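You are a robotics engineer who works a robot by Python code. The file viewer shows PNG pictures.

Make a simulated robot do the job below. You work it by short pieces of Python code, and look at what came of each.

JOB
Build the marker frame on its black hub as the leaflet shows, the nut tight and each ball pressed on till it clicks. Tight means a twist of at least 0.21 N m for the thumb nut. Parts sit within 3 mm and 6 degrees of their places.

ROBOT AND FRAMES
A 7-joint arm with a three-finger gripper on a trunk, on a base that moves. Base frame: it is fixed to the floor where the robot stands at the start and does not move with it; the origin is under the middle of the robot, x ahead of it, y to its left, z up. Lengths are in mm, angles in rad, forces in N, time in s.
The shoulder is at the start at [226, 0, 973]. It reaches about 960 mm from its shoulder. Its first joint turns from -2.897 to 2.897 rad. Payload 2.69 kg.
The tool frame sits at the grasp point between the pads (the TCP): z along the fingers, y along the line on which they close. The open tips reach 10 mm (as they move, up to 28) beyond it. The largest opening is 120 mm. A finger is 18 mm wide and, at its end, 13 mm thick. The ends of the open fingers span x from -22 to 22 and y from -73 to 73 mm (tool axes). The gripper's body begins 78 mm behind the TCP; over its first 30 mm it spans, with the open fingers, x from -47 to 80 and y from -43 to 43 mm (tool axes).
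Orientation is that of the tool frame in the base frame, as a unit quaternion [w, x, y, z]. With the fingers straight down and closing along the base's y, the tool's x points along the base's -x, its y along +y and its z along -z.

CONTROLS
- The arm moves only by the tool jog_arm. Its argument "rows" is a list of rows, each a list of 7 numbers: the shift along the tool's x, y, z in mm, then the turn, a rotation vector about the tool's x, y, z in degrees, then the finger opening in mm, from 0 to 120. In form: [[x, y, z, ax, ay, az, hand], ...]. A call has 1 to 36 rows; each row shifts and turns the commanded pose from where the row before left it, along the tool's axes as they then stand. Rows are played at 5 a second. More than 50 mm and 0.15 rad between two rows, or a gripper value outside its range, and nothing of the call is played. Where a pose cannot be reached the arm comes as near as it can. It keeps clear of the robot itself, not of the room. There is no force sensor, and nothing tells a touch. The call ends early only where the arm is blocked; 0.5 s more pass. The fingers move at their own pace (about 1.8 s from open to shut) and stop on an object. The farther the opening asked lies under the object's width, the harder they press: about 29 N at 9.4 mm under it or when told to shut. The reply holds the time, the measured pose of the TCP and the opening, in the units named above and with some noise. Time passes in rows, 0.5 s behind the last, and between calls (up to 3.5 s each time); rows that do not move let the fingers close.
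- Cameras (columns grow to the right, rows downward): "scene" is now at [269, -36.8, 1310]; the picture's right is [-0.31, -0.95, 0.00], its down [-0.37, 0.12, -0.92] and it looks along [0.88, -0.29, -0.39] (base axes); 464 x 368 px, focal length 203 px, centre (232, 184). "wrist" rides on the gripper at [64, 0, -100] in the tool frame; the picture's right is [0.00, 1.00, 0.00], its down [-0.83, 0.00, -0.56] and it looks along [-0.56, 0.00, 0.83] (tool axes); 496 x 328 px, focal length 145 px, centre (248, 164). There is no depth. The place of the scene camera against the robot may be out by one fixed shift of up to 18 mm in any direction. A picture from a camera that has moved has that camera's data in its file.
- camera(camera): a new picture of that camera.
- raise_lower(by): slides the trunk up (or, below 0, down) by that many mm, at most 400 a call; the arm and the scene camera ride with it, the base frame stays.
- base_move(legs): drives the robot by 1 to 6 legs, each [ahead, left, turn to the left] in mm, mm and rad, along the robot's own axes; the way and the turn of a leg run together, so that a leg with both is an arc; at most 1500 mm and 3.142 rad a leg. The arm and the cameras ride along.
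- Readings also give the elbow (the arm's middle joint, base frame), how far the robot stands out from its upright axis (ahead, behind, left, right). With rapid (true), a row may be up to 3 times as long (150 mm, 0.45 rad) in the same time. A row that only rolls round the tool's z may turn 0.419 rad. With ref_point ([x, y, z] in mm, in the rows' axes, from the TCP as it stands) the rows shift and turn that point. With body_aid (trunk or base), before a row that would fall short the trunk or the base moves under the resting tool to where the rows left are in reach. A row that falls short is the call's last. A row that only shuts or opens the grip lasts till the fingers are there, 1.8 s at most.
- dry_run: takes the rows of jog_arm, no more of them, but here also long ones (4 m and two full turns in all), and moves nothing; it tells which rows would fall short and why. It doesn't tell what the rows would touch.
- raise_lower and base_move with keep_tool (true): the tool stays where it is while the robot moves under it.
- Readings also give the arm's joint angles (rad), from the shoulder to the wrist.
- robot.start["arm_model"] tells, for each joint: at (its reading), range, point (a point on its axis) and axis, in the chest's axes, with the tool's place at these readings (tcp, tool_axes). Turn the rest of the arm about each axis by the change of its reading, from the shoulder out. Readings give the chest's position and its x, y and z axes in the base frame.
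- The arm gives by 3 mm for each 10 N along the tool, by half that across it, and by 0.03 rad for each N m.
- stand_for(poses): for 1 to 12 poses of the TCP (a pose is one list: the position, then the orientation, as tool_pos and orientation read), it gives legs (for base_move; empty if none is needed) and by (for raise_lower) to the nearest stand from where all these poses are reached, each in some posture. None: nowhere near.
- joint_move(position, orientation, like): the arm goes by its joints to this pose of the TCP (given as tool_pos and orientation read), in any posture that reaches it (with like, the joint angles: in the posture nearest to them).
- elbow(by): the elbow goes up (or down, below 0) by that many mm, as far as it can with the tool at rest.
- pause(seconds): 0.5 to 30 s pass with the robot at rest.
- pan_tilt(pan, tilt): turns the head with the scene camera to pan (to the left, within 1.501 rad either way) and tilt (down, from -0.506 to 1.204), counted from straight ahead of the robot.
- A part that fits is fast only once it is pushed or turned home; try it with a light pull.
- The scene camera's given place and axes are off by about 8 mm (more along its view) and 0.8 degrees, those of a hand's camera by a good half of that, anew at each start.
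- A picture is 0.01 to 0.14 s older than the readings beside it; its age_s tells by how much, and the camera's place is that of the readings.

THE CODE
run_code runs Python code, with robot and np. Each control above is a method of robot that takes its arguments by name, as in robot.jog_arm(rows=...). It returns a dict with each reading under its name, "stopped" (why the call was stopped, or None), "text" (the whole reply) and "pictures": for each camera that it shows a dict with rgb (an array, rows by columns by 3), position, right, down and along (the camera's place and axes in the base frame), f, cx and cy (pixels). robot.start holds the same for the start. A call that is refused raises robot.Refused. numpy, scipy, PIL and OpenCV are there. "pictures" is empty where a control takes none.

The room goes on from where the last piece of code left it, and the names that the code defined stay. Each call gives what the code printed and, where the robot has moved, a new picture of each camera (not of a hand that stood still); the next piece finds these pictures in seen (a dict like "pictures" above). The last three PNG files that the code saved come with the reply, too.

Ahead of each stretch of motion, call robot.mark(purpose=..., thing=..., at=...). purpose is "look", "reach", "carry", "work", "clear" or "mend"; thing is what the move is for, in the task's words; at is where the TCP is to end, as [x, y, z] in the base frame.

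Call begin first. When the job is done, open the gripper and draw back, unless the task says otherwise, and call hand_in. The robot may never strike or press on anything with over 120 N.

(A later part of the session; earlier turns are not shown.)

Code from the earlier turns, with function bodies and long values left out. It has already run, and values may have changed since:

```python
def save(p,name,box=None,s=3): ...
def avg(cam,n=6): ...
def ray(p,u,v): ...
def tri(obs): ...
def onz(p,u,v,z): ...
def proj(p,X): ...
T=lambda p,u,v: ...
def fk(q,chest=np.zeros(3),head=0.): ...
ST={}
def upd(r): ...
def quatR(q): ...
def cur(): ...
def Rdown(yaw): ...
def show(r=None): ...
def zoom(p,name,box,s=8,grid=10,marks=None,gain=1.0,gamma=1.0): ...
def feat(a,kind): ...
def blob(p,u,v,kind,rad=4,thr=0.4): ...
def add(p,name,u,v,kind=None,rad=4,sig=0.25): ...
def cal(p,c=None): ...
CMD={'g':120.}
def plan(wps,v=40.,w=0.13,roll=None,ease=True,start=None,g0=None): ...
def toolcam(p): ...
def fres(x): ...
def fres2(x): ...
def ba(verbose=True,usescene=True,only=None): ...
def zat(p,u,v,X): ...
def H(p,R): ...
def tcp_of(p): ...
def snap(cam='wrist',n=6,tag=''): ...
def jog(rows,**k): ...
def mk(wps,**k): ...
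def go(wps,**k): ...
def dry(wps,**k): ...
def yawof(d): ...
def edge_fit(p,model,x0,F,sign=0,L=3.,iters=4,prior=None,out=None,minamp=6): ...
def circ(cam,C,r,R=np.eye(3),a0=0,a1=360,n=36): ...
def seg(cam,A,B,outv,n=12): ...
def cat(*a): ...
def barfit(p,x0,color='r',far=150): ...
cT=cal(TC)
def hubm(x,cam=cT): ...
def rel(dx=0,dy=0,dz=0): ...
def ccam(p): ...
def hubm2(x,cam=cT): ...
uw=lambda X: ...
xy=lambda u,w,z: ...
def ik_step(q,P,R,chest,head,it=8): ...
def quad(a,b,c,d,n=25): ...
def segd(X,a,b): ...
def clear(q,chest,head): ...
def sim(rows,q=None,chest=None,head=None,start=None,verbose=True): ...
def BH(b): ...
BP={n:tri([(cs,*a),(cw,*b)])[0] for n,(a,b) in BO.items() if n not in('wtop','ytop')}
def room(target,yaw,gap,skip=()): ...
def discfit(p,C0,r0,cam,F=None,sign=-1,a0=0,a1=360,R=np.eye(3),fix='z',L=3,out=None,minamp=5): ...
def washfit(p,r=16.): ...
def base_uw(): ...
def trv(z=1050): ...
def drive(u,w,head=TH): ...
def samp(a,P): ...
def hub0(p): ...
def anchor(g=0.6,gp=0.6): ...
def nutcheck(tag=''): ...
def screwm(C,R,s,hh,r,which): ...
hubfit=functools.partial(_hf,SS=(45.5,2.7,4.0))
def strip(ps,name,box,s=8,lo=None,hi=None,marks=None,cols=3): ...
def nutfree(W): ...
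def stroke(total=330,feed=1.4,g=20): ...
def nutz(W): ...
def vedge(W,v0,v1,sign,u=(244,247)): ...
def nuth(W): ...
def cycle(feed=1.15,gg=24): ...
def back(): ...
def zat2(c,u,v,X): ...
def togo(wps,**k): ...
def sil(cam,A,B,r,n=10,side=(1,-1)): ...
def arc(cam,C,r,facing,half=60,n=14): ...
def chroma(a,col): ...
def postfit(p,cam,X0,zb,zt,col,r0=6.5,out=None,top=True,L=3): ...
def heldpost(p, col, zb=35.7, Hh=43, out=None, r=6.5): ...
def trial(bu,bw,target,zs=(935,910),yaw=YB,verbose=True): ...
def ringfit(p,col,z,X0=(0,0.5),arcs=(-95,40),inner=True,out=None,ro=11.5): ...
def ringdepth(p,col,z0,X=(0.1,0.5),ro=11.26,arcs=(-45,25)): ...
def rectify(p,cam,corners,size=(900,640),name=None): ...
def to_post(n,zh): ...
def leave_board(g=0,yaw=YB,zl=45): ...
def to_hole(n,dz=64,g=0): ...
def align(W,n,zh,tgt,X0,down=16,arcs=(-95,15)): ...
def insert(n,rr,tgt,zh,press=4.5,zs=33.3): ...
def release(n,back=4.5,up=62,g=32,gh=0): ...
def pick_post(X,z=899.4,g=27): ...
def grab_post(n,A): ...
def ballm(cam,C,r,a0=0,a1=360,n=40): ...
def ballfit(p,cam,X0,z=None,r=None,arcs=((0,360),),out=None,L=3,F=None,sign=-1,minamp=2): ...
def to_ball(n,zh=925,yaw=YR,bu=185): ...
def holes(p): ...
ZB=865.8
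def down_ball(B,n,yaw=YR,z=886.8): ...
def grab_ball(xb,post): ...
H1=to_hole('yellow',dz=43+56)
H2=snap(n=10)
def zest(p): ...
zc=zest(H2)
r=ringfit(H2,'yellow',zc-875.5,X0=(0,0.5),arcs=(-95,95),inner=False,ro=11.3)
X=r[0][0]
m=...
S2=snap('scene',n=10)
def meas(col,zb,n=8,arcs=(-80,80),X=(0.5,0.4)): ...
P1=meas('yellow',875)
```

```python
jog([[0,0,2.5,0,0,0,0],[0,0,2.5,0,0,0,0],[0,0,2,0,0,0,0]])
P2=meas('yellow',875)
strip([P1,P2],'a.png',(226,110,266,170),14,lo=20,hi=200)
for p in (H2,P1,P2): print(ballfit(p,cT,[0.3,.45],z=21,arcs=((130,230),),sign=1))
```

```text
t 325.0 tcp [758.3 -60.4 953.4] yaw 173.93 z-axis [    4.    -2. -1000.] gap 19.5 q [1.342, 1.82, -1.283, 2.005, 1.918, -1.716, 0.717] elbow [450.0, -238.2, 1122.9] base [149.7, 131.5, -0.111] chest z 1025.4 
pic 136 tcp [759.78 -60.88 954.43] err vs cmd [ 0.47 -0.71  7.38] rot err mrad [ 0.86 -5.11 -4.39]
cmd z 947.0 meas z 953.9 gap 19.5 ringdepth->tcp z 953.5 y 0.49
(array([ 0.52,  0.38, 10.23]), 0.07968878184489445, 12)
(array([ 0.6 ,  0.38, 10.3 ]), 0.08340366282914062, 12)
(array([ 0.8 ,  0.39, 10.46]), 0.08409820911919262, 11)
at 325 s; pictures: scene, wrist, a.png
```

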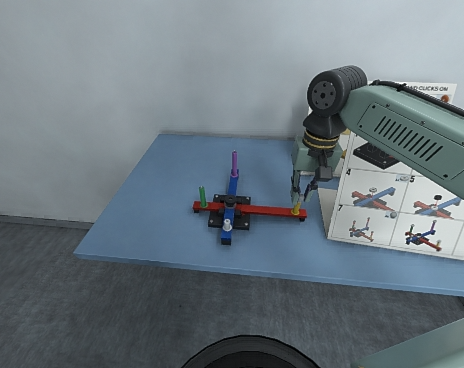

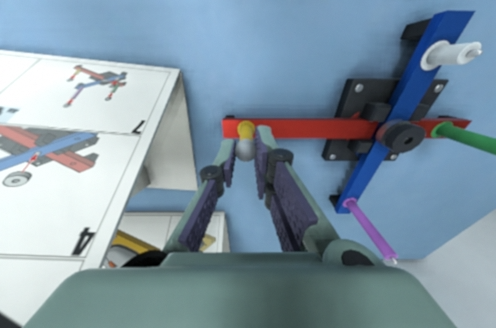

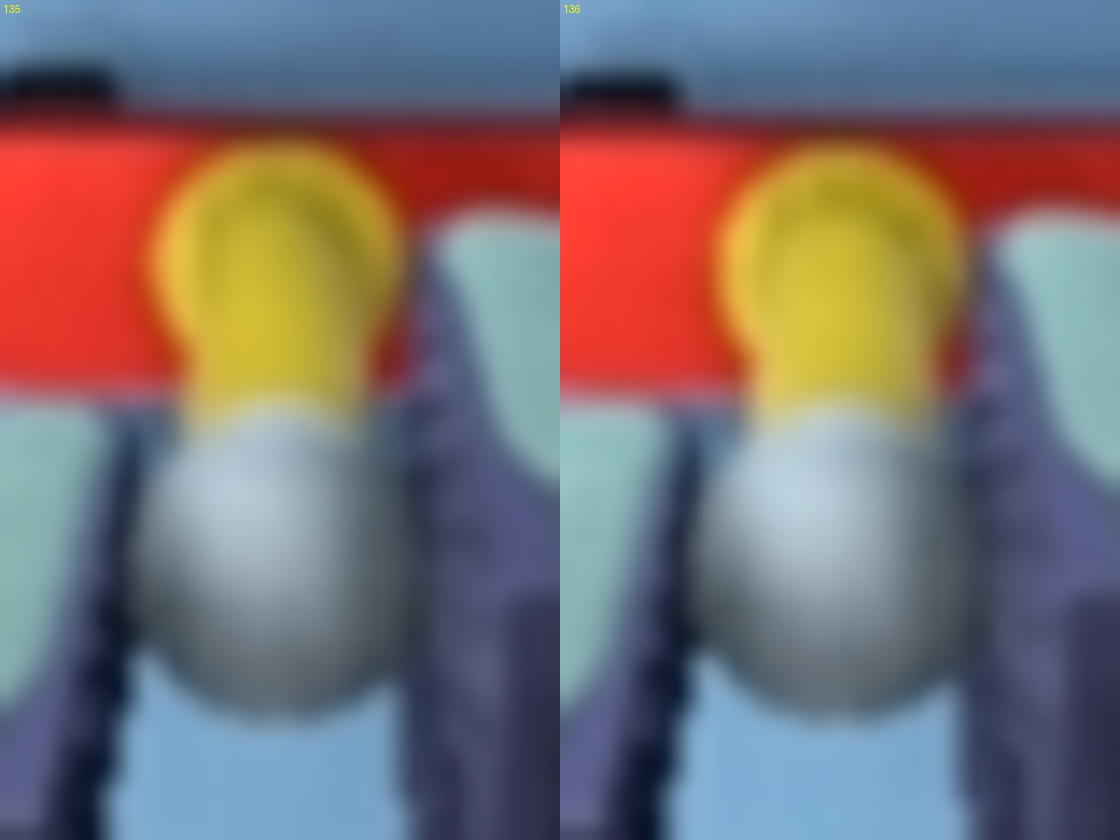

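```python
jog([[0,0,2,0,0,0,0],[0,0,1.5,0,0,0,0]])
P3=meas('yellow',875)
strip([P2,P3],'a.png',(226,110,266,170),14,lo=20,hi=200)
for p in (P1,P2,P3):
    print(ballfit(p,cT,[0.3,.45],z=21,arcs=((130,230),),sign=1))
    try: h=hubfit(p);print(h[0],h[2:])
    except Exception as ex: print(ex)
```

```text
t 325.7 tcp [759.5 -60.3 952.8] yaw 173.81 z-axis [    6.    -2. -1000.] gap 19.2 q [1.347, 1.829, -1.29, 2.007, 1.922, -1.703, 0.716] elbow [451.0, -237.1, 1124.6] base [149.7, 131.5, -0.111] chest z 1025.1 
pic 137 tcp [760.65 -59.52 950.48] err vs cmd [1.34 0.66 6.93] rot err mrad [ 1.62 -5.82 -4.54]
cmd z 943.5 meas z 951.6 gap 19.2 ringdepth->tcp z 952.6 y 0.32
(array([ 0.6 ,  0.38, 10.3 ]), 0.08340366282914062, 12)
[  1.74 174.91  88.77] (array([ 0.19,  0.06, -0.1 ,  0.14, -0.18,  0.  ]), 0.2761034872393035, (131, 3))
(array([ 0.8 ,  0.39, 10.46]), 0.08409820911919262, 11)
[  1.68 175.31  87.71] (array([0.13, 0.46, 5.84, 0.31, 0.11, 0.03]), 0.2536179264385697, (115, 2))
(array([-1.05,  0.43,  9.73]), 0.10506313711607246, 12)
[  1.85 175.67  87.24] (array([ 0.3 ,  0.82,  8.86,  0.43,  0.1 , -0.06]), 0.22791046977770904, (113, 2))
at 326 s; pictures: scene, wrist, a.png
```

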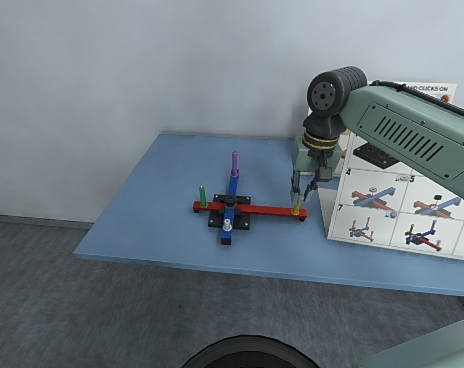

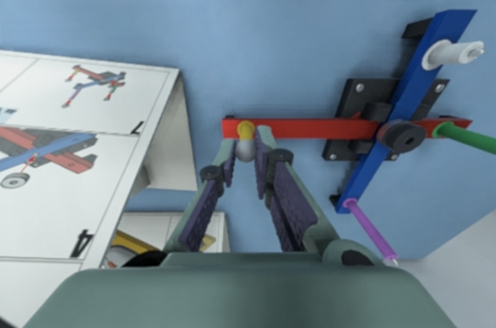

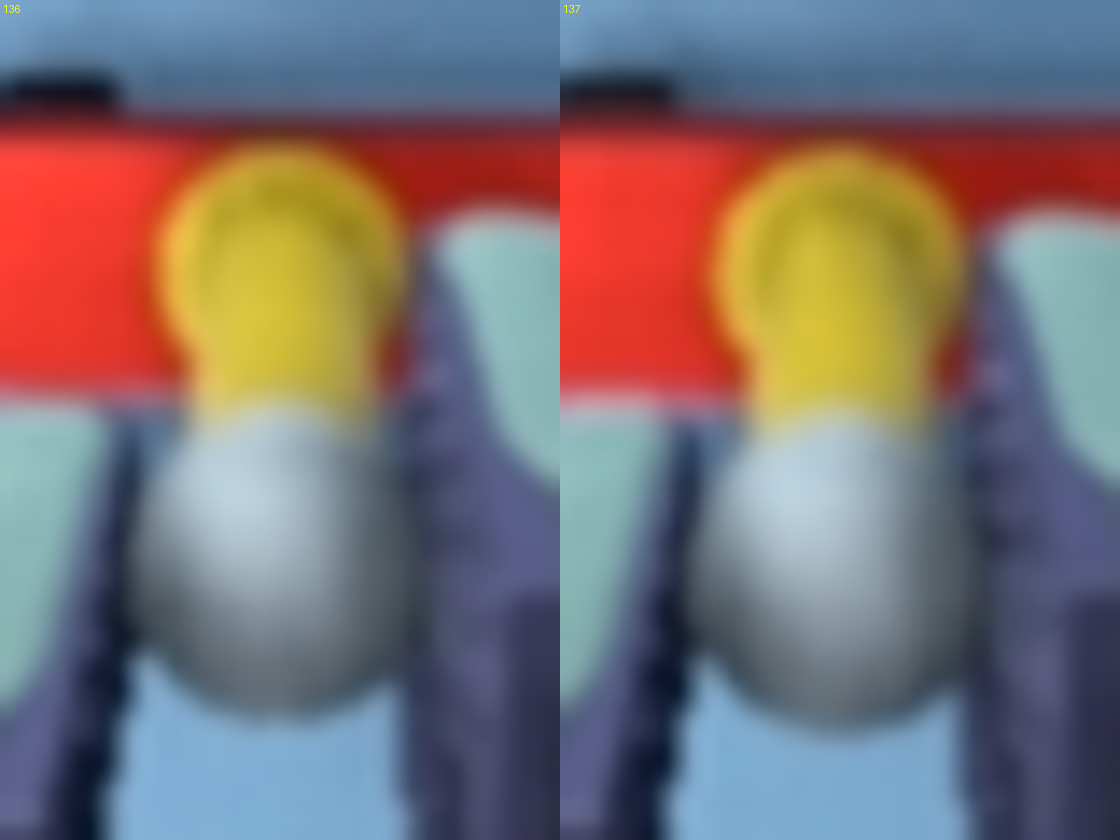

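```python
jog([[0,0,-5,0,0,0,0],[0,0,-4,0,0,0,0],[0,0,-2.5,0,0,0,0],[0,0,-2,0,0,0,0]])
P4=meas('yellow',875)
S4=snap('scene',n=10)
strip([P3,P4],'a.png',(226,110,266,170),14,lo=20,hi=200)
strip([S2,S4],'b.png',(280,180,320,225),14,lo=20,hi=170)
for p in (P3,P4):
    print(ballfit(p,cT,[0.3,.45],z=21,arcs=((130,230),),sign=1))
    try: h=hubfit(p);print(h[0],h[2:])
    except Exception as ex: print(ex)
```

```text
t 326.9 tcp [759.8 -60.4 956.8] yaw 173.93 z-axis [    0.     0. -1000.] gap 19.2 q [1.346, 1.833, -1.279, 1.998, 1.934, -1.716, 0.712] elbow [448.8, -237.9, 1127.5] base [149.7, 131.5, -0.111] chest z 1023.5 
pic 138 tcp [760.45 -59.63 955.9 ] err vs cmd [ 1.14  0.54 -1.15] rot err mrad [ 2.62 -1.7  -3.14]
cmd z 957.0 meas z 956.3 gap 19.2 ringdepth->tcp z 956.5 y 0.33
(array([-1.05,  0.43,  9.73]), 0.10506313711607246, 12)
[  1.85 175.67  87.24] (array([ 0.3 ,  0.82,  8.86,  0.43,  0.1 , -0.06]), 0.22791046977770904, (113, 2))
(array([ 1.29,  0.63, 11.65]), 0.6388935851067694, 12)
[  1.51 175.19  91.6 ] (array([-0.04,  0.35, -0.27,  0.17, -0.17, -0.03]), 0.2858343794138556, (131, 3))
at 327 s; pictures: scene, wrist, a.png, b.png
```

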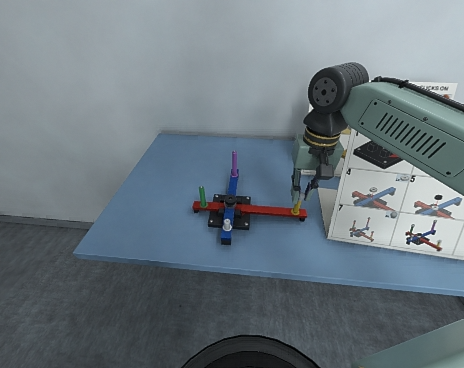

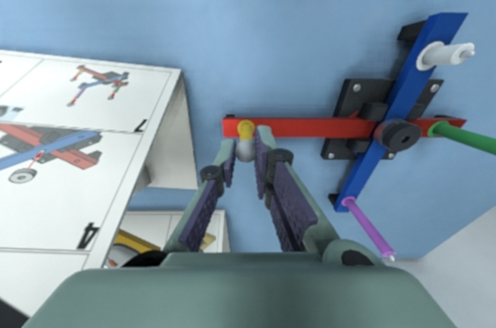

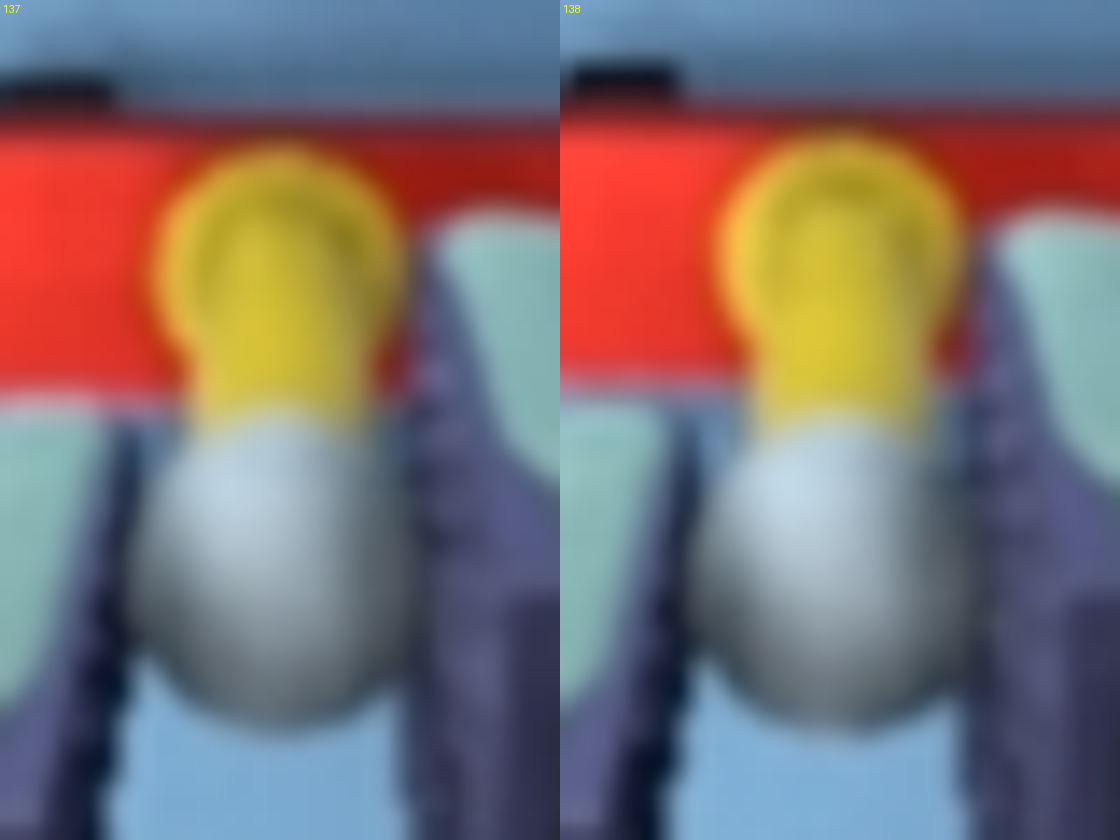

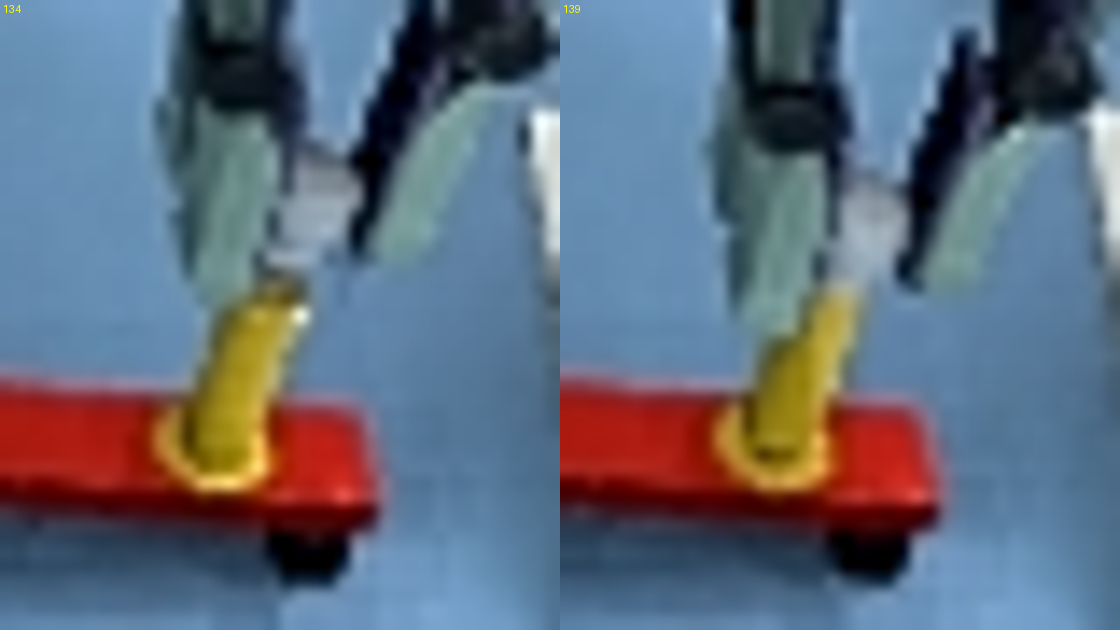

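```python
jog([[0,0,3,0,0,0,0],[0,0,3,0,0,0,0],[0,0,3,0,0,0,0]])
P5=meas('yellow',875)
print(hubfit(P5)[0])
W,S=release('ball',back=4,up=56)
strip([P4,P5,W],'a.png',(226,110,266,170),10,lo=20,hi=200)
zoom(S,'b.png',(180,140,320,250),8)
```

```text
t 327.6 tcp [759.1 -60.2 951.5] yaw 173.81 z-axis [    4.    -2. -1000.] gap 19.2 q [1.344, 1.824, -1.288, 2.005, 1.92, -1.71, 0.716] elbow [449.6, -237.1, 1123.7] base [149.7, 131.5, -0.111] chest z 1023.9 
pic 140 tcp [760.32 -60.64 950.79] err vs cmd [ 1.01 -0.47  2.74] rot err mrad [ 1.44 -1.42 -3.14]
cmd z 948.0 meas z 951.1 gap 19.2 ringdepth->tcp z 951.7 y 0.46
[  1.29 175.15  86.31]
t 328.3 tcp [759.  -60.2 951.6] yaw 173.81 z-axis [    2.    -2. -1000.] gap 32.0 q [1.346, 1.824, -1.286, 2.005, 1.922, -1.712, 0.716] elbow [449.6, -237.1, 1123.7] base [149.7, 131.5, -0.111] chest z 1023.5 
pic 141 tcp [760.27 -60.64 950.95] err vs cmd [ 0.96 -0.47 -1.1 ] rot err mrad [ 1.55 -0.88 -3.23]
sim: rows 10 clear 32 fing leaf ikerr 0.0 q [ 1.11  2.16 -0.89  2.27  2.44 -1.62  1.39] elbow uw [ 515.04 -104.31 1240.93]
t 330.7 tcp [ 621.4  180.1 1048.6] yaw 174.50 z-axis [   -2.     0. -1000.] gap 32.0 q [0.963, 2.002, -0.866, 2.276, 2.363, -1.749, 1.534] elbow [551.2, -164.9, 1199.7] base [149.7, 131.5, -0.111] chest z 1025.0
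at 331 s; pictures: scene, wrist, a.png, b.png
```

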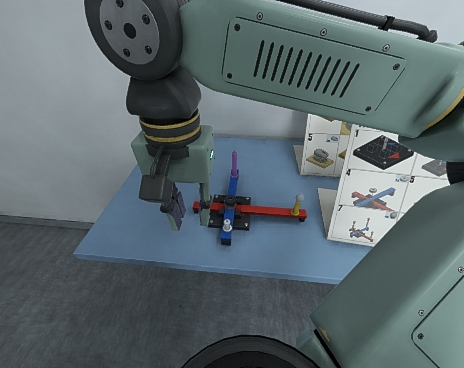

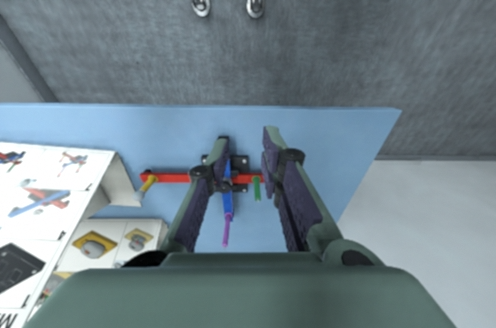

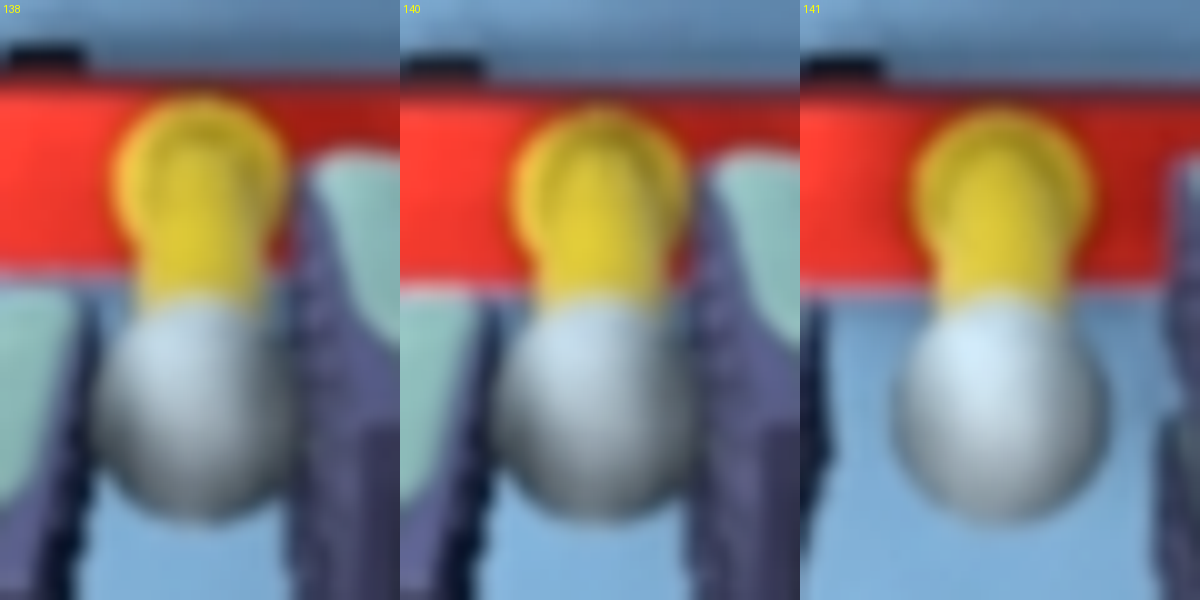

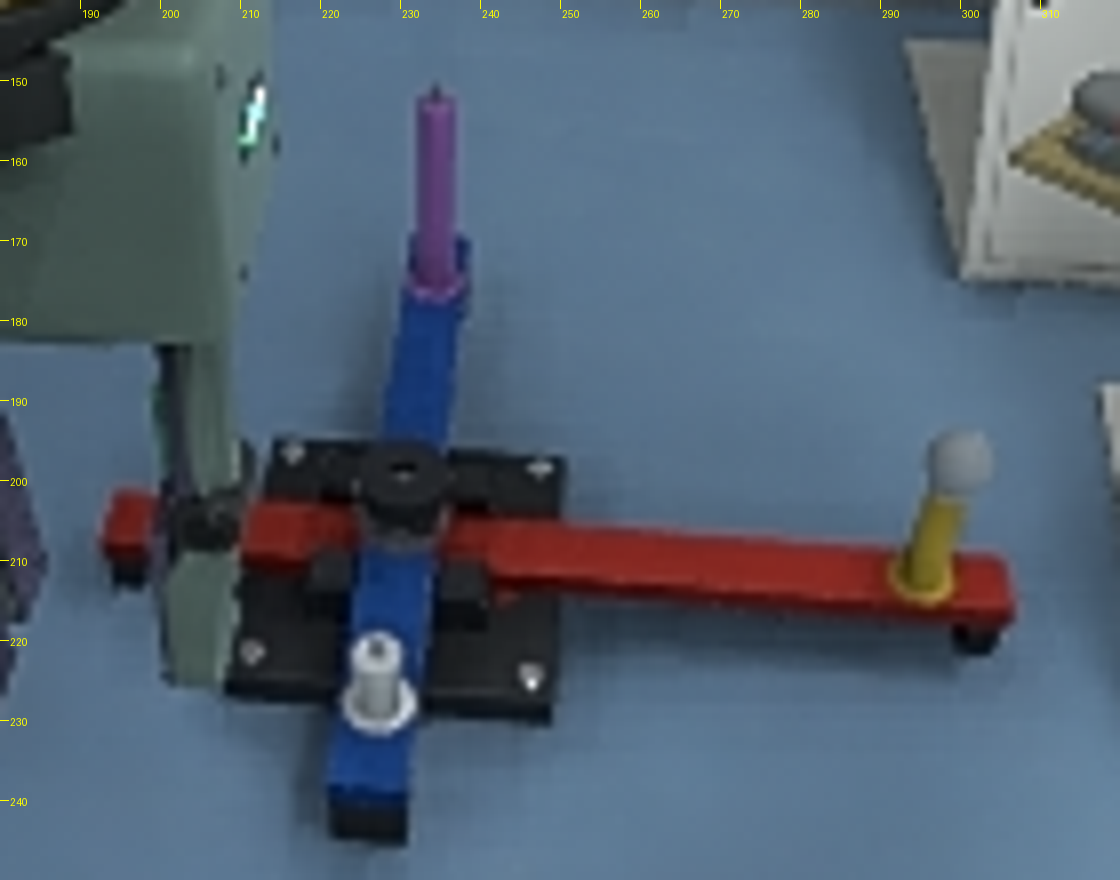

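```python
B=to_ball('b2')
zoom(B,'a.png',(188,90,308,190),8)
print(ballfit(B,ccam(B),BP['b2'],z=ZB))
```

```text
t 337.2 tcp [ 589.3 -623.  1050.2] yaw 174.38 z-axis [   -4.     2. -1000.] gap 32.0 q [0.963, 2.0, -0.867, 2.276, 2.363, -1.749, 1.532] elbow [517.6, -964.3, 1199.7] base [120.8, -678.3, -0.114] chest z 1026.8 
base uw [ 189.9  -662.28    0.  ] cmd [ 589.3 -623.  1049.3] cmd yaw 174.13
sim: rows 9 clear 49 wrist leaf ikerr 0.0 q [ 0.72  1.78 -1.41  1.72  1.8  -1.7   1.04] elbow uw [ 697.34 -871.51 1107.06]
t 339.3 tcp [ 848.3 -673.7  923.8] yaw 172.66 z-axis [   -2.     2. -1000.] gap 32.0 q [0.723, 1.775, -1.4, 1.717, 1.801, -1.705, 1.042] elbow [602.1, -939.8, 1104.2] base [120.7, -678.1, -0.114] chest z 1023.9 
pic 143 tcp [ 848.65 -673.56  924.11] err vs cmd [ 0.25  1.94 -0.29] rot err mrad [ 3.2  -0.12 -0.57]
(array([ 849.41, -677.96,   10.02]), 0.14317361177474447, 45)
at 339 s; pictures: scene, wrist, a.png
```

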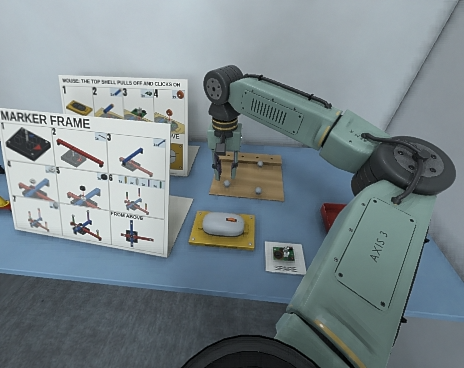

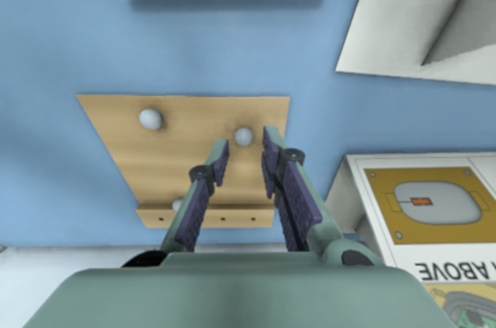

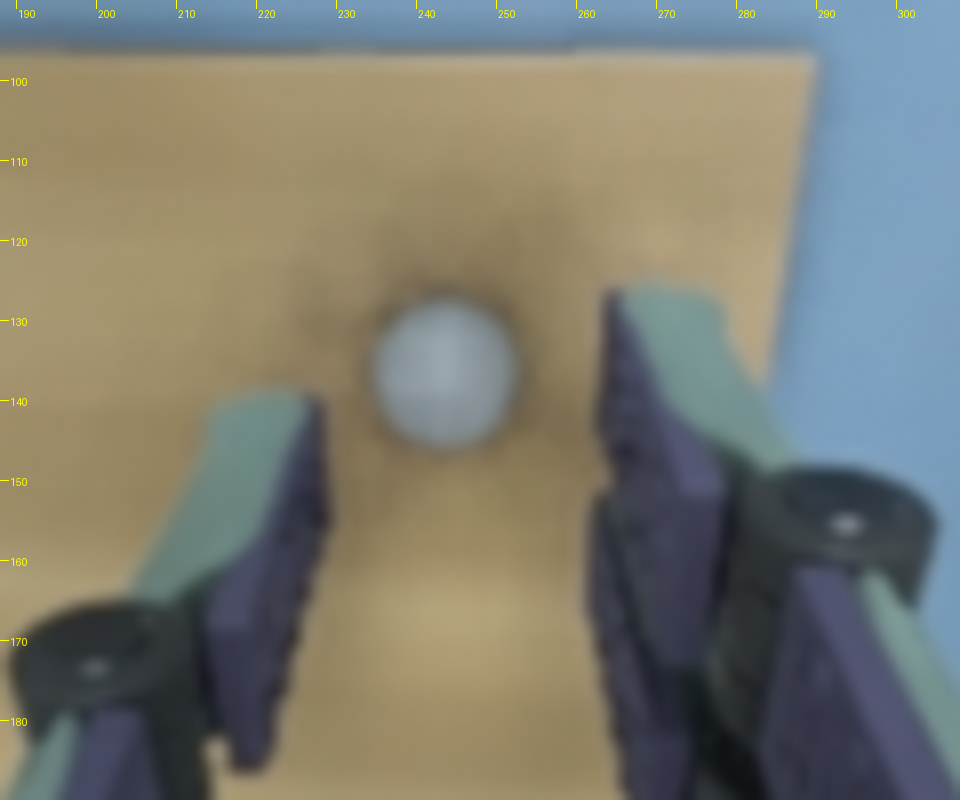

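```python
W,xb,zt,e=down_ball(B,'b2')
strip([W],'a.png',(215,120,277,180),12,lo=0,hi=200,marks=e)
```

```text
t 340.6 tcp [ 849.4 -678.2  887.9] yaw 172.78 z-axis [    2.     2. -1000.] gap 32.0 q [0.737, 1.723, -1.454, 1.752, 1.744, -1.653, 1.045] elbow [606.2, -942.5, 1087.5] base [120.7, -678.1, -0.114] chest z 1029.3 
pic 144 tcp [ 849.15 -677.21  888.33] err vs cmd [-0.31  1.16  1.53] rot err mrad [ 5.6 -1.2 -1.5]
ball in tool 21.877353211573677 (array([0.24, 1.08, 9.98]), 0.40876803698685893, 45)
at 341 s; pictures: scene, wrist, a.png
```

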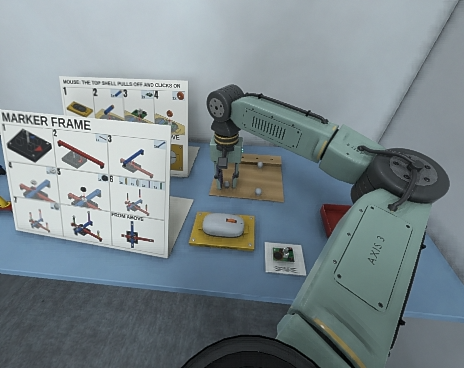

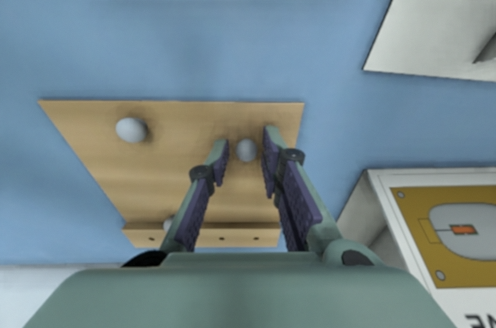

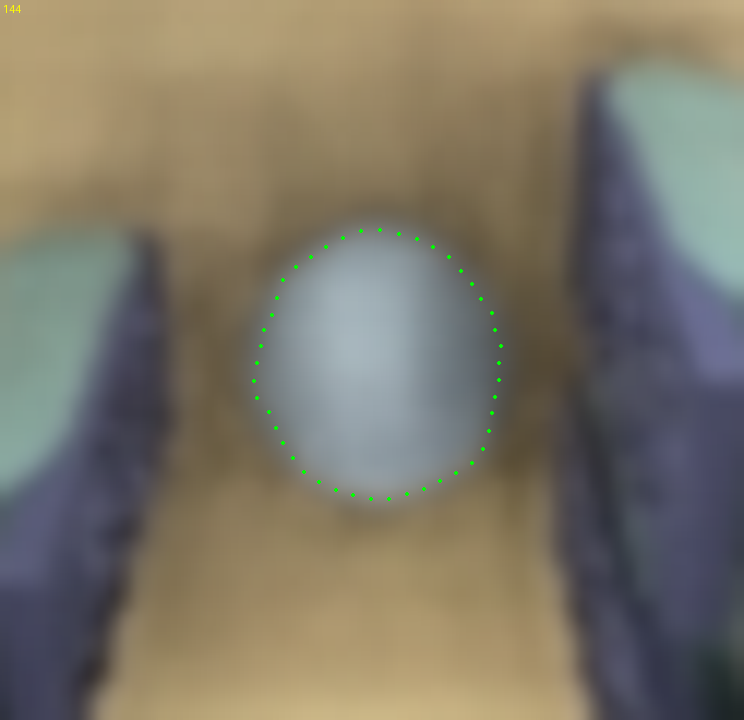

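```python
A2,B2=grab_ball(xb,'white')
print(ST['finger_gap'])
```

```text
t 341.7 tcp [ 849.4 -678.3  887.7] yaw 172.66 z-axis [    2.     2. -1000.] gap 20.3 q [0.737, 1.723, -1.456, 1.752, 1.742, -1.653, 1.045] elbow [606.2, -942.5, 1087.5] base [120.7, -678.1, -0.114] chest z 1029.3 
pic 145 tcp [ 849.25 -677.32  888.14] err vs cmd [-0.18  0.35  1.34] rot err mrad [ 5.61 -1.27 -1.77]
t 342.8 tcp [ 848.5 -679.4  913.6] yaw 172.66 z-axis [    2.     2. -1000.] gap 20.3 q [0.731, 1.749, -1.414, 1.73, 1.773, -1.691, 1.038] elbow [604.7, -941.1, 1098.0] base [120.7, -678.1, -0.114] chest z 1029.3 
pic 146 tcp [ 849.97 -678.67  913.99] err vs cmd [ 0.54 -0.99  1.19] rot err mrad [ 5.21 -0.54 -3.33]
ball (array([ 0.22,  0.44, 10.38]), 0.39764302286116926, 24)
ball (array([ 1.6 , -0.16,  8.91]), 0.8174237947974116, 19)
20.3
at 343 s; pictures: scene, wrist, a.png
```

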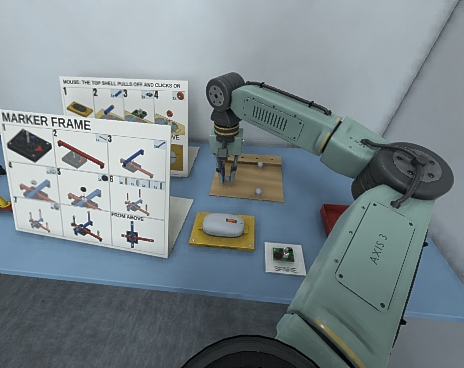

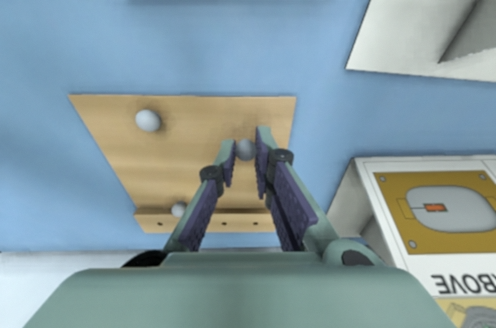

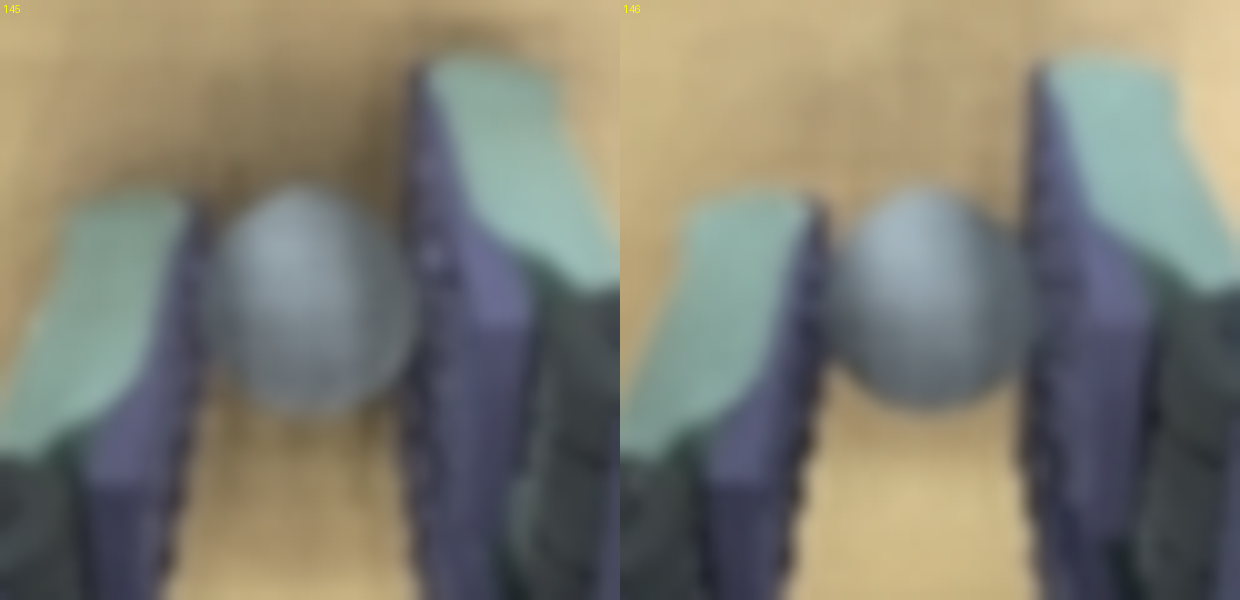

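```python
leave_board(g=0,zl=30)
H1=to_hole('white',dz=25+54)
def align(H,col,zb,h,zball=21.5):
    zc=zest(H);print('z',zc)
    r=ringfit(H,col,zc-zb-.5,X0=(0,0.5),arcs=(-95,95),inner=False,ro=11.3);print('ring',r);X=r[0][0]
    print('ball',ballfit(H,cT,[0.3,.45],z=zball,arcs=((130,230),),sign=0))
    m=list(circ(cT,np.array([X[0],X[1],zc-zb-h]),7,np.eye(3),0,360,24)[0])+list(ballm(cT,np.array([0.3,.4,zball]),10.15,0,360,36)[0])+list(circ(cT,np.array([X[0],X[1],zc-zb-.5]),11.3,np.eye(3),0,360,24)[0])
    strip([H,H],'a.png',(226,110,266,170),14,lo=20,hi=250 if col=='white' else 200,marks={1:m});return X
X=align(H1,'white',885,25)
```

```text
sim: rows 9 clear 48 wrist leaf ikerr 0.0 q [ 0.96  1.98 -0.88  2.27  2.34 -1.76  1.53] elbow uw [ 615.47 -911.39 1192.36]
t 345.0 tcp [ 594.4 -629.9 1050.1] yaw 174.04 z-axis [   -0.    -4. -1000.] gap 20.3 q [0.983, 1.995, -0.867, 2.269, 2.353, -1.761, 1.515] elbow [511.4, -970.7, 1195.3] base [120.7, -678.1, -0.114] chest z 1024.8 
t 351.5 tcp [ 618.5  173.2 1049.9] yaw 173.93 z-axis [   -2.    -4. -1000.] gap 20.3 q [0.981, 1.995, -0.869, 2.269, 2.353, -1.759, 1.515] elbow [541.2, -167.9, 1194.2] base [148.1, 128.6, -0.111] chest z 1025.0 
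base uw [134.09 143.15   0.  ] cmd [ 618.5   173.2  1050.05] cmd yaw 174.24
sim: rows 6 clear 163 elbow leaf ikerr 0.0 q [ 1.02  1.81 -1.15  2.24  2.03 -1.74  1.3 ] elbow uw [ 560.65 -138.4  1125.25]
t 353.1 tcp [702.1 121.4 964.3] yaw 174.15 z-axis [    2.     2. -1000.] gap 20.3 q [1.019, 1.812, -1.15, 2.239, 2.025, -1.733, 1.302] elbow [541.9, -196.3, 1123.9] base [148.0, 128.4, -0.111] chest z 1025.1 
pic 147 tcp [704.3  122.09 963.77] err vs cmd [ 1.96  0.89 -0.38] rot err mrad [ 3.46 -1.97 -3.  ]
z 964.0725783857218
ring [(array([ 0.49,  1.11, 11.3 ]), 0.12400609059945555, 30)]
ball (array([10.8 , -0.29, 17.79]), 0.5878080913500043, 11)
at 353 s; pictures: scene, wrist, a.png
```

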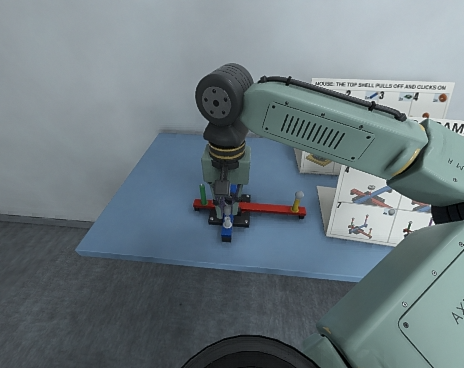

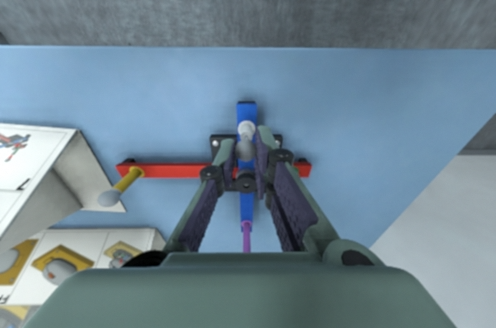

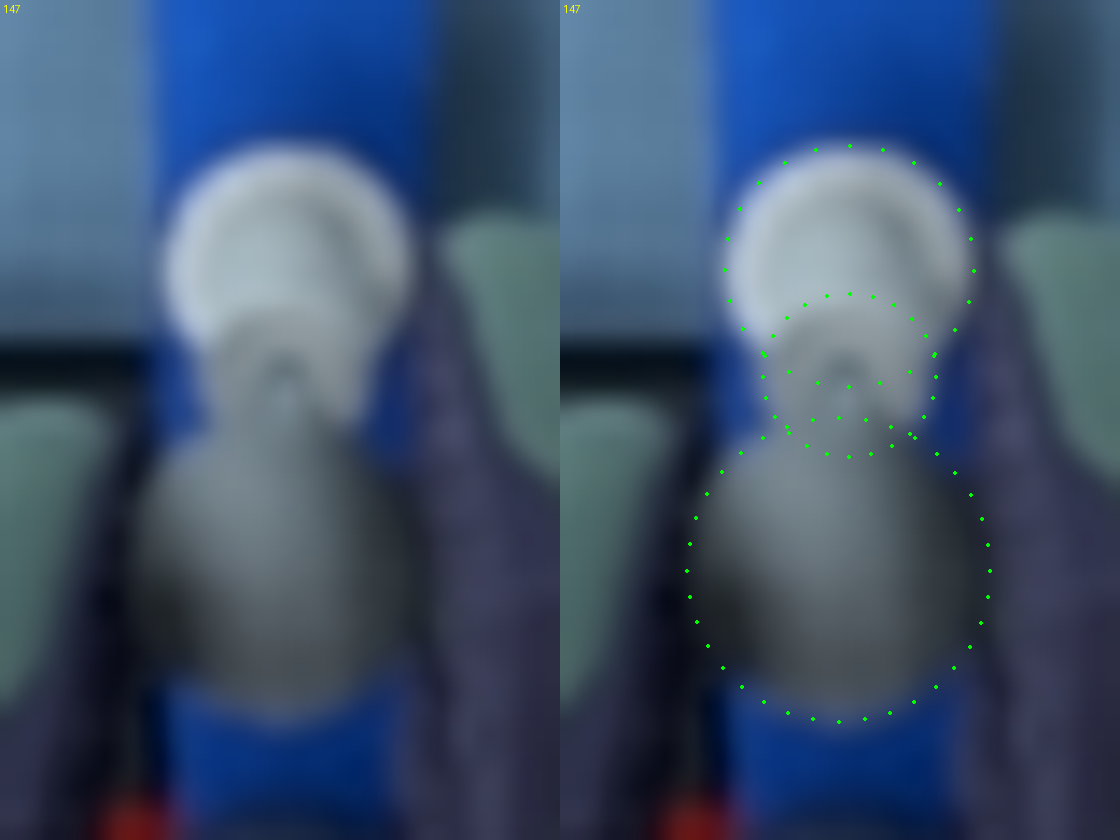

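```python
jog([[0.1,0.7,4,0,0,0,0],[0,0,4,0,0,0,0]])
H2=snap(n=10);X=align(H2,'white',885,25)
d=np.array([X[0]-0.5,X[1]-0.4])
if np.abs(d).max()<0.9:
    robot.mark(purpose="work", thing="ball", at=[703,122,942])
    jog([[d[0]*.7,d[1]*.7,3,0,0,0,0],[0,0,3,0,0,0,0],[0,0,3,0,0,0,0],[0,0,3,0,0,0,0]])
    P1=meas('white',885)
    strip([H2,P1],'b.png',(226,110,266,170),14,lo=20,hi=250)
```

```text
t 353.8 tcp [702.9 121.8 956. ] yaw 174.15 z-axis [    4.     2. -1000.] gap 20.3 q [1.018, 1.801, -1.168, 2.251, 2.005, -1.721, 1.307] elbow [544.7, -196.9, 1120.9] base [148.0, 128.4, -0.111] chest z 1025.1 
pic 148 tcp [702.78 123.09 955.33] err vs cmd [ 0.45  1.17 -0.82] rot err mrad [ 2.01 -2.8  -3.93]
z 955.827662241259
ring [(array([ 0.55,  0.18, 11.3 ]), 0.13470480423340692, 30)]
ball (array([ 2.91,  0.55, 11.36]), 0.1918600988079129, 11)
t 354.9 tcp [702.6 122.8 944.4] yaw 174.04 z-axis [    2.     2. -1000.] gap 20.3 q [1.018, 1.789, -1.189, 2.265, 1.984, -1.71, 1.311] elbow [547.5, -195.6, 1116.7] base [148.0, 128.4, -0.111] chest z 1025.5 
pic 149 tcp [702.53 122.24 944.2 ] err vs cmd [0.23 0.46 0.05] rot err mrad [ 2.14 -2.32 -4.87]
cmd z 944.2 meas z 944.3 gap 20.3 ringdepth->tcp z 945.3 y 0.15
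at 355 s; pictures: scene, wrist, a.png, b.png
```

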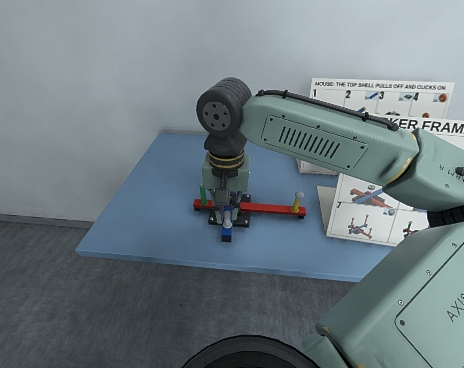

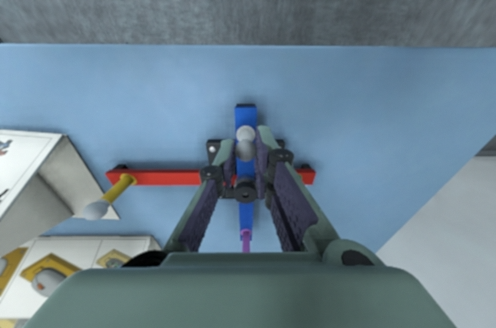

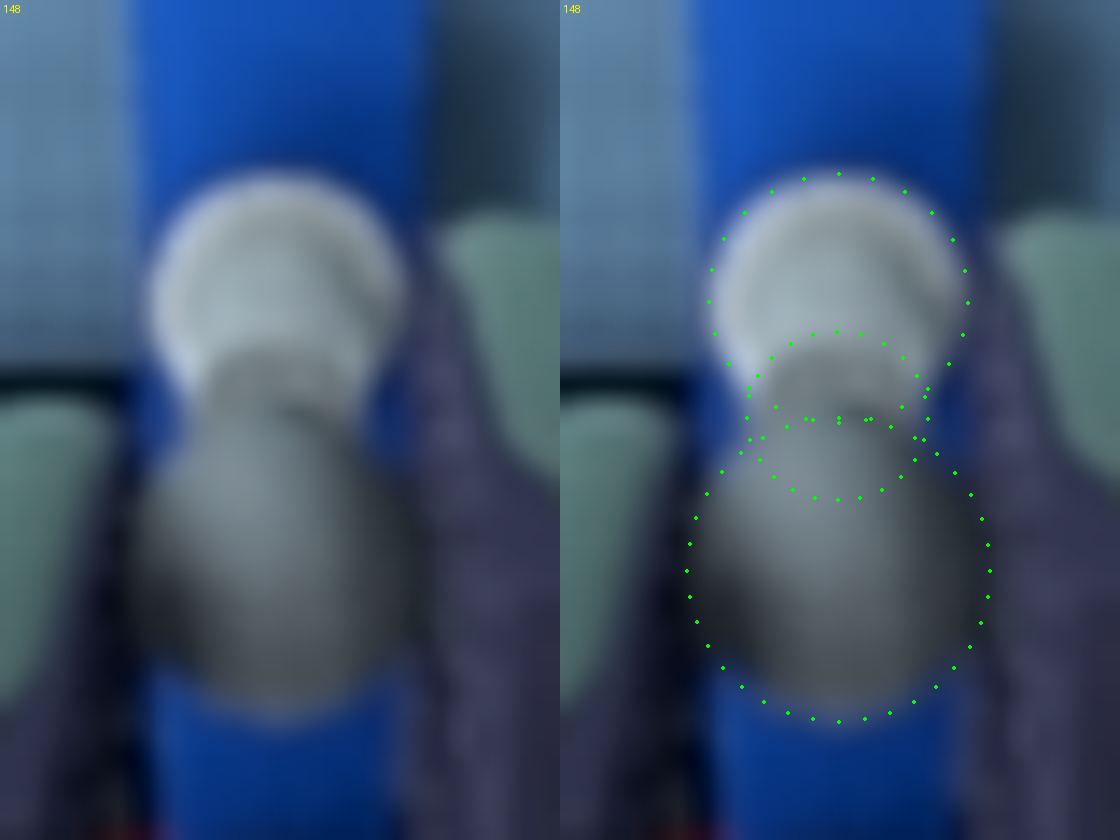

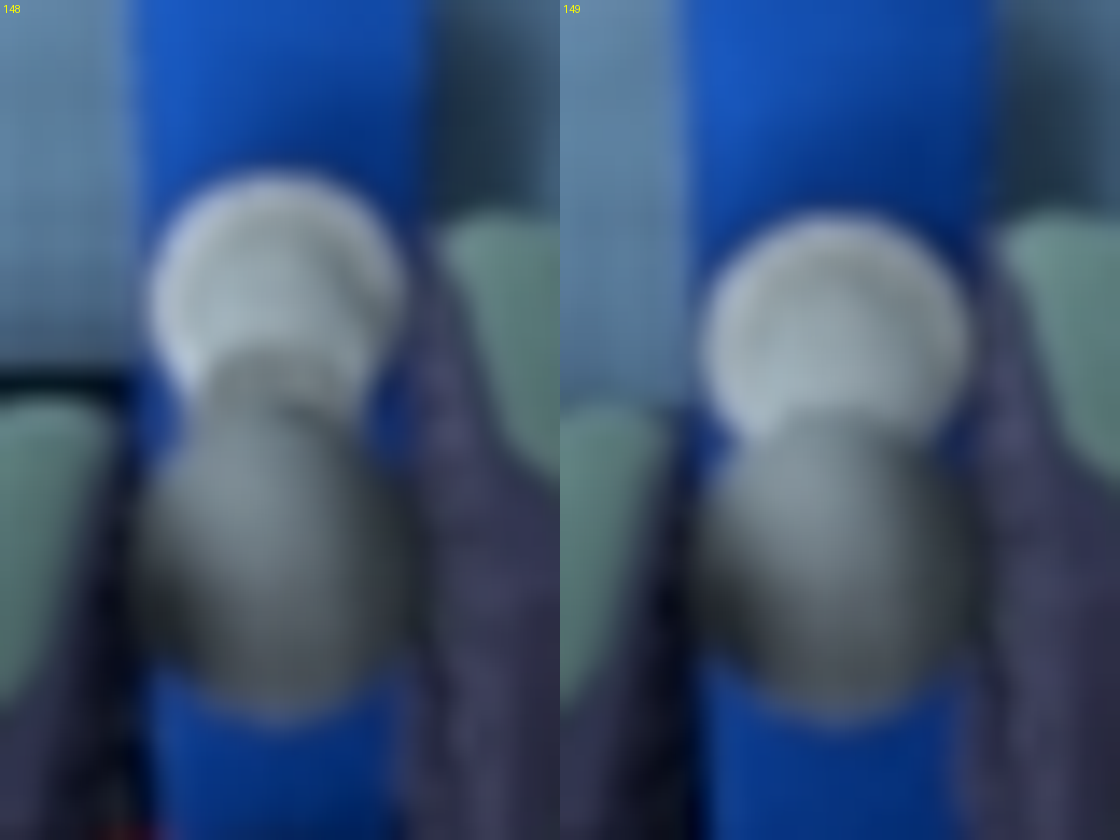

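```python
jog([[0,0,2.5,0,0,0,0],[0,0,2.5,0,0,0,0],[0,0,2.5,0,0,0,0],[0,0,1.7,0,0,0,0]])
P2=meas('white',885);S2=snap('scene',n=10)
strip([P1,P2],'a.png',(226,110,266,170),14,lo=20,hi=250)
for p in (H2,P1,P2):
    try: h=hubfit(p);print(h[0],h[2:])
    except Exception as ex: print(ex)
```

```text
t 355.9 tcp [703.1 121.9 943.8] yaw 173.93 z-axis [    8.     2. -1000.] gap 20.3 q [1.018, 1.785, -1.192, 2.265, 1.976, -1.709, 1.312] elbow [546.7, -201.2, 1113.4] base [148.0, 128.4, -0.111] chest z 1025.1 
pic 150 tcp [703.59 121.45 945.09] err vs cmd [ 1.28 -0.34 10.14] rot err mrad [ 0.01 -5.03 -6.04]
cmd z 935.0 meas z 944.4 gap 20.3 ringdepth->tcp z 946.1 y 0.28
[-73.57  -0.52  90.65] (array([ 0.46,  0.12, -0.57,  0.75,  0.12,  0.19]), 0.27112305292440386, (55, 1))
[-74.01  -0.56  80.83] (array([ 0.05, -0.09,  1.61,  0.4 ,  0.08,  0.04]), 0.38153722029765236, (57, 1))
[-73.26  -0.24  80.43] (array([ 0.8 ,  0.24, 10.41,  0.2 ,  0.28,  0.11]), 0.39892292171286514, (62, 1))
at 356 s; pictures: scene, wrist, a.png
```

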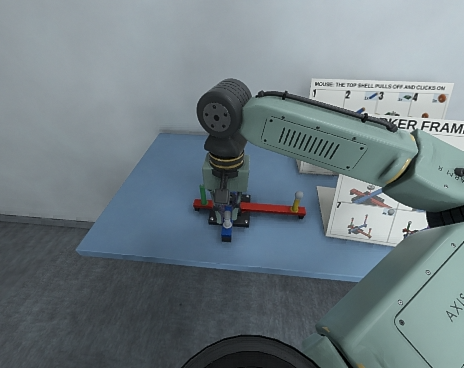

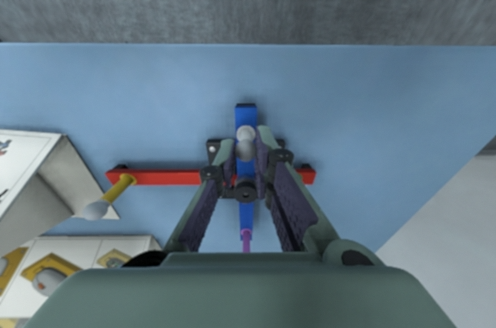

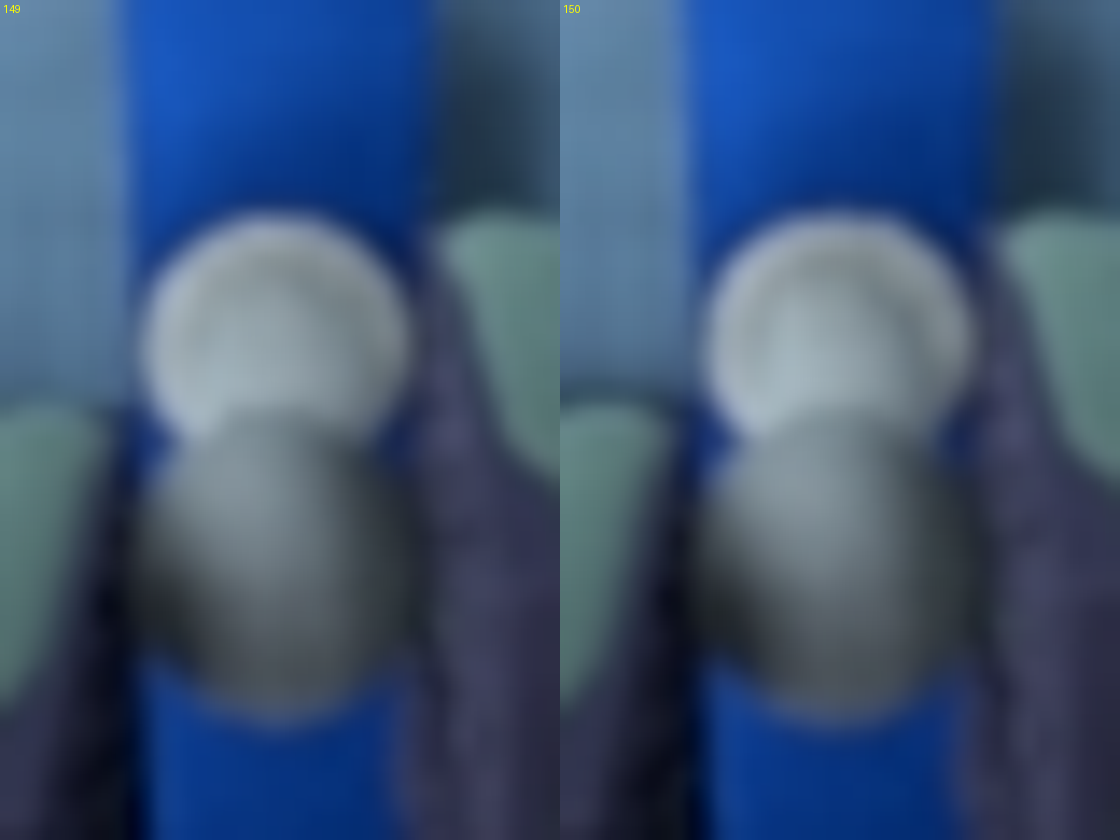

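```python
jog([[0,0,-5,0,0,0,0],[0,0,-5,0,0,0,0],[0,0,-3,0,0,0,0],[0,0,-2,0,0,0,0]])
P4=meas('white',885);S4=snap('scene',n=10)
strip([P2,P4],'a.png',(226,110,266,170),14,lo=20,hi=250)
strip([S2,S4],'b.png',(210,200,245,245),15,lo=20,hi=220)
print(hubfit(P4)[0])
```

```text
t 357.1 tcp [702.4 122.4 950.7] yaw 174.04 z-axis [    0.     2. -1000.] gap 20.3 q [1.021, 1.801, -1.182, 2.258, 1.997, -1.709, 1.306] elbow [545.0, -195.0, 1119.3] base [148.0, 128.4, -0.111] chest z 1025.8 
pic 152 tcp [703.58 123.4  950.06] err vs cmd [1.29 1.63 0.11] rot err mrad [ 2.79 -1.77 -3.37]
cmd z 950.0 meas z 950.4 gap 20.3 ringdepth->tcp z 950.4 y 0.30
[-73.69  -0.32  85.54]
at 357 s; pictures: scene, wrist, a.png, b.png
```

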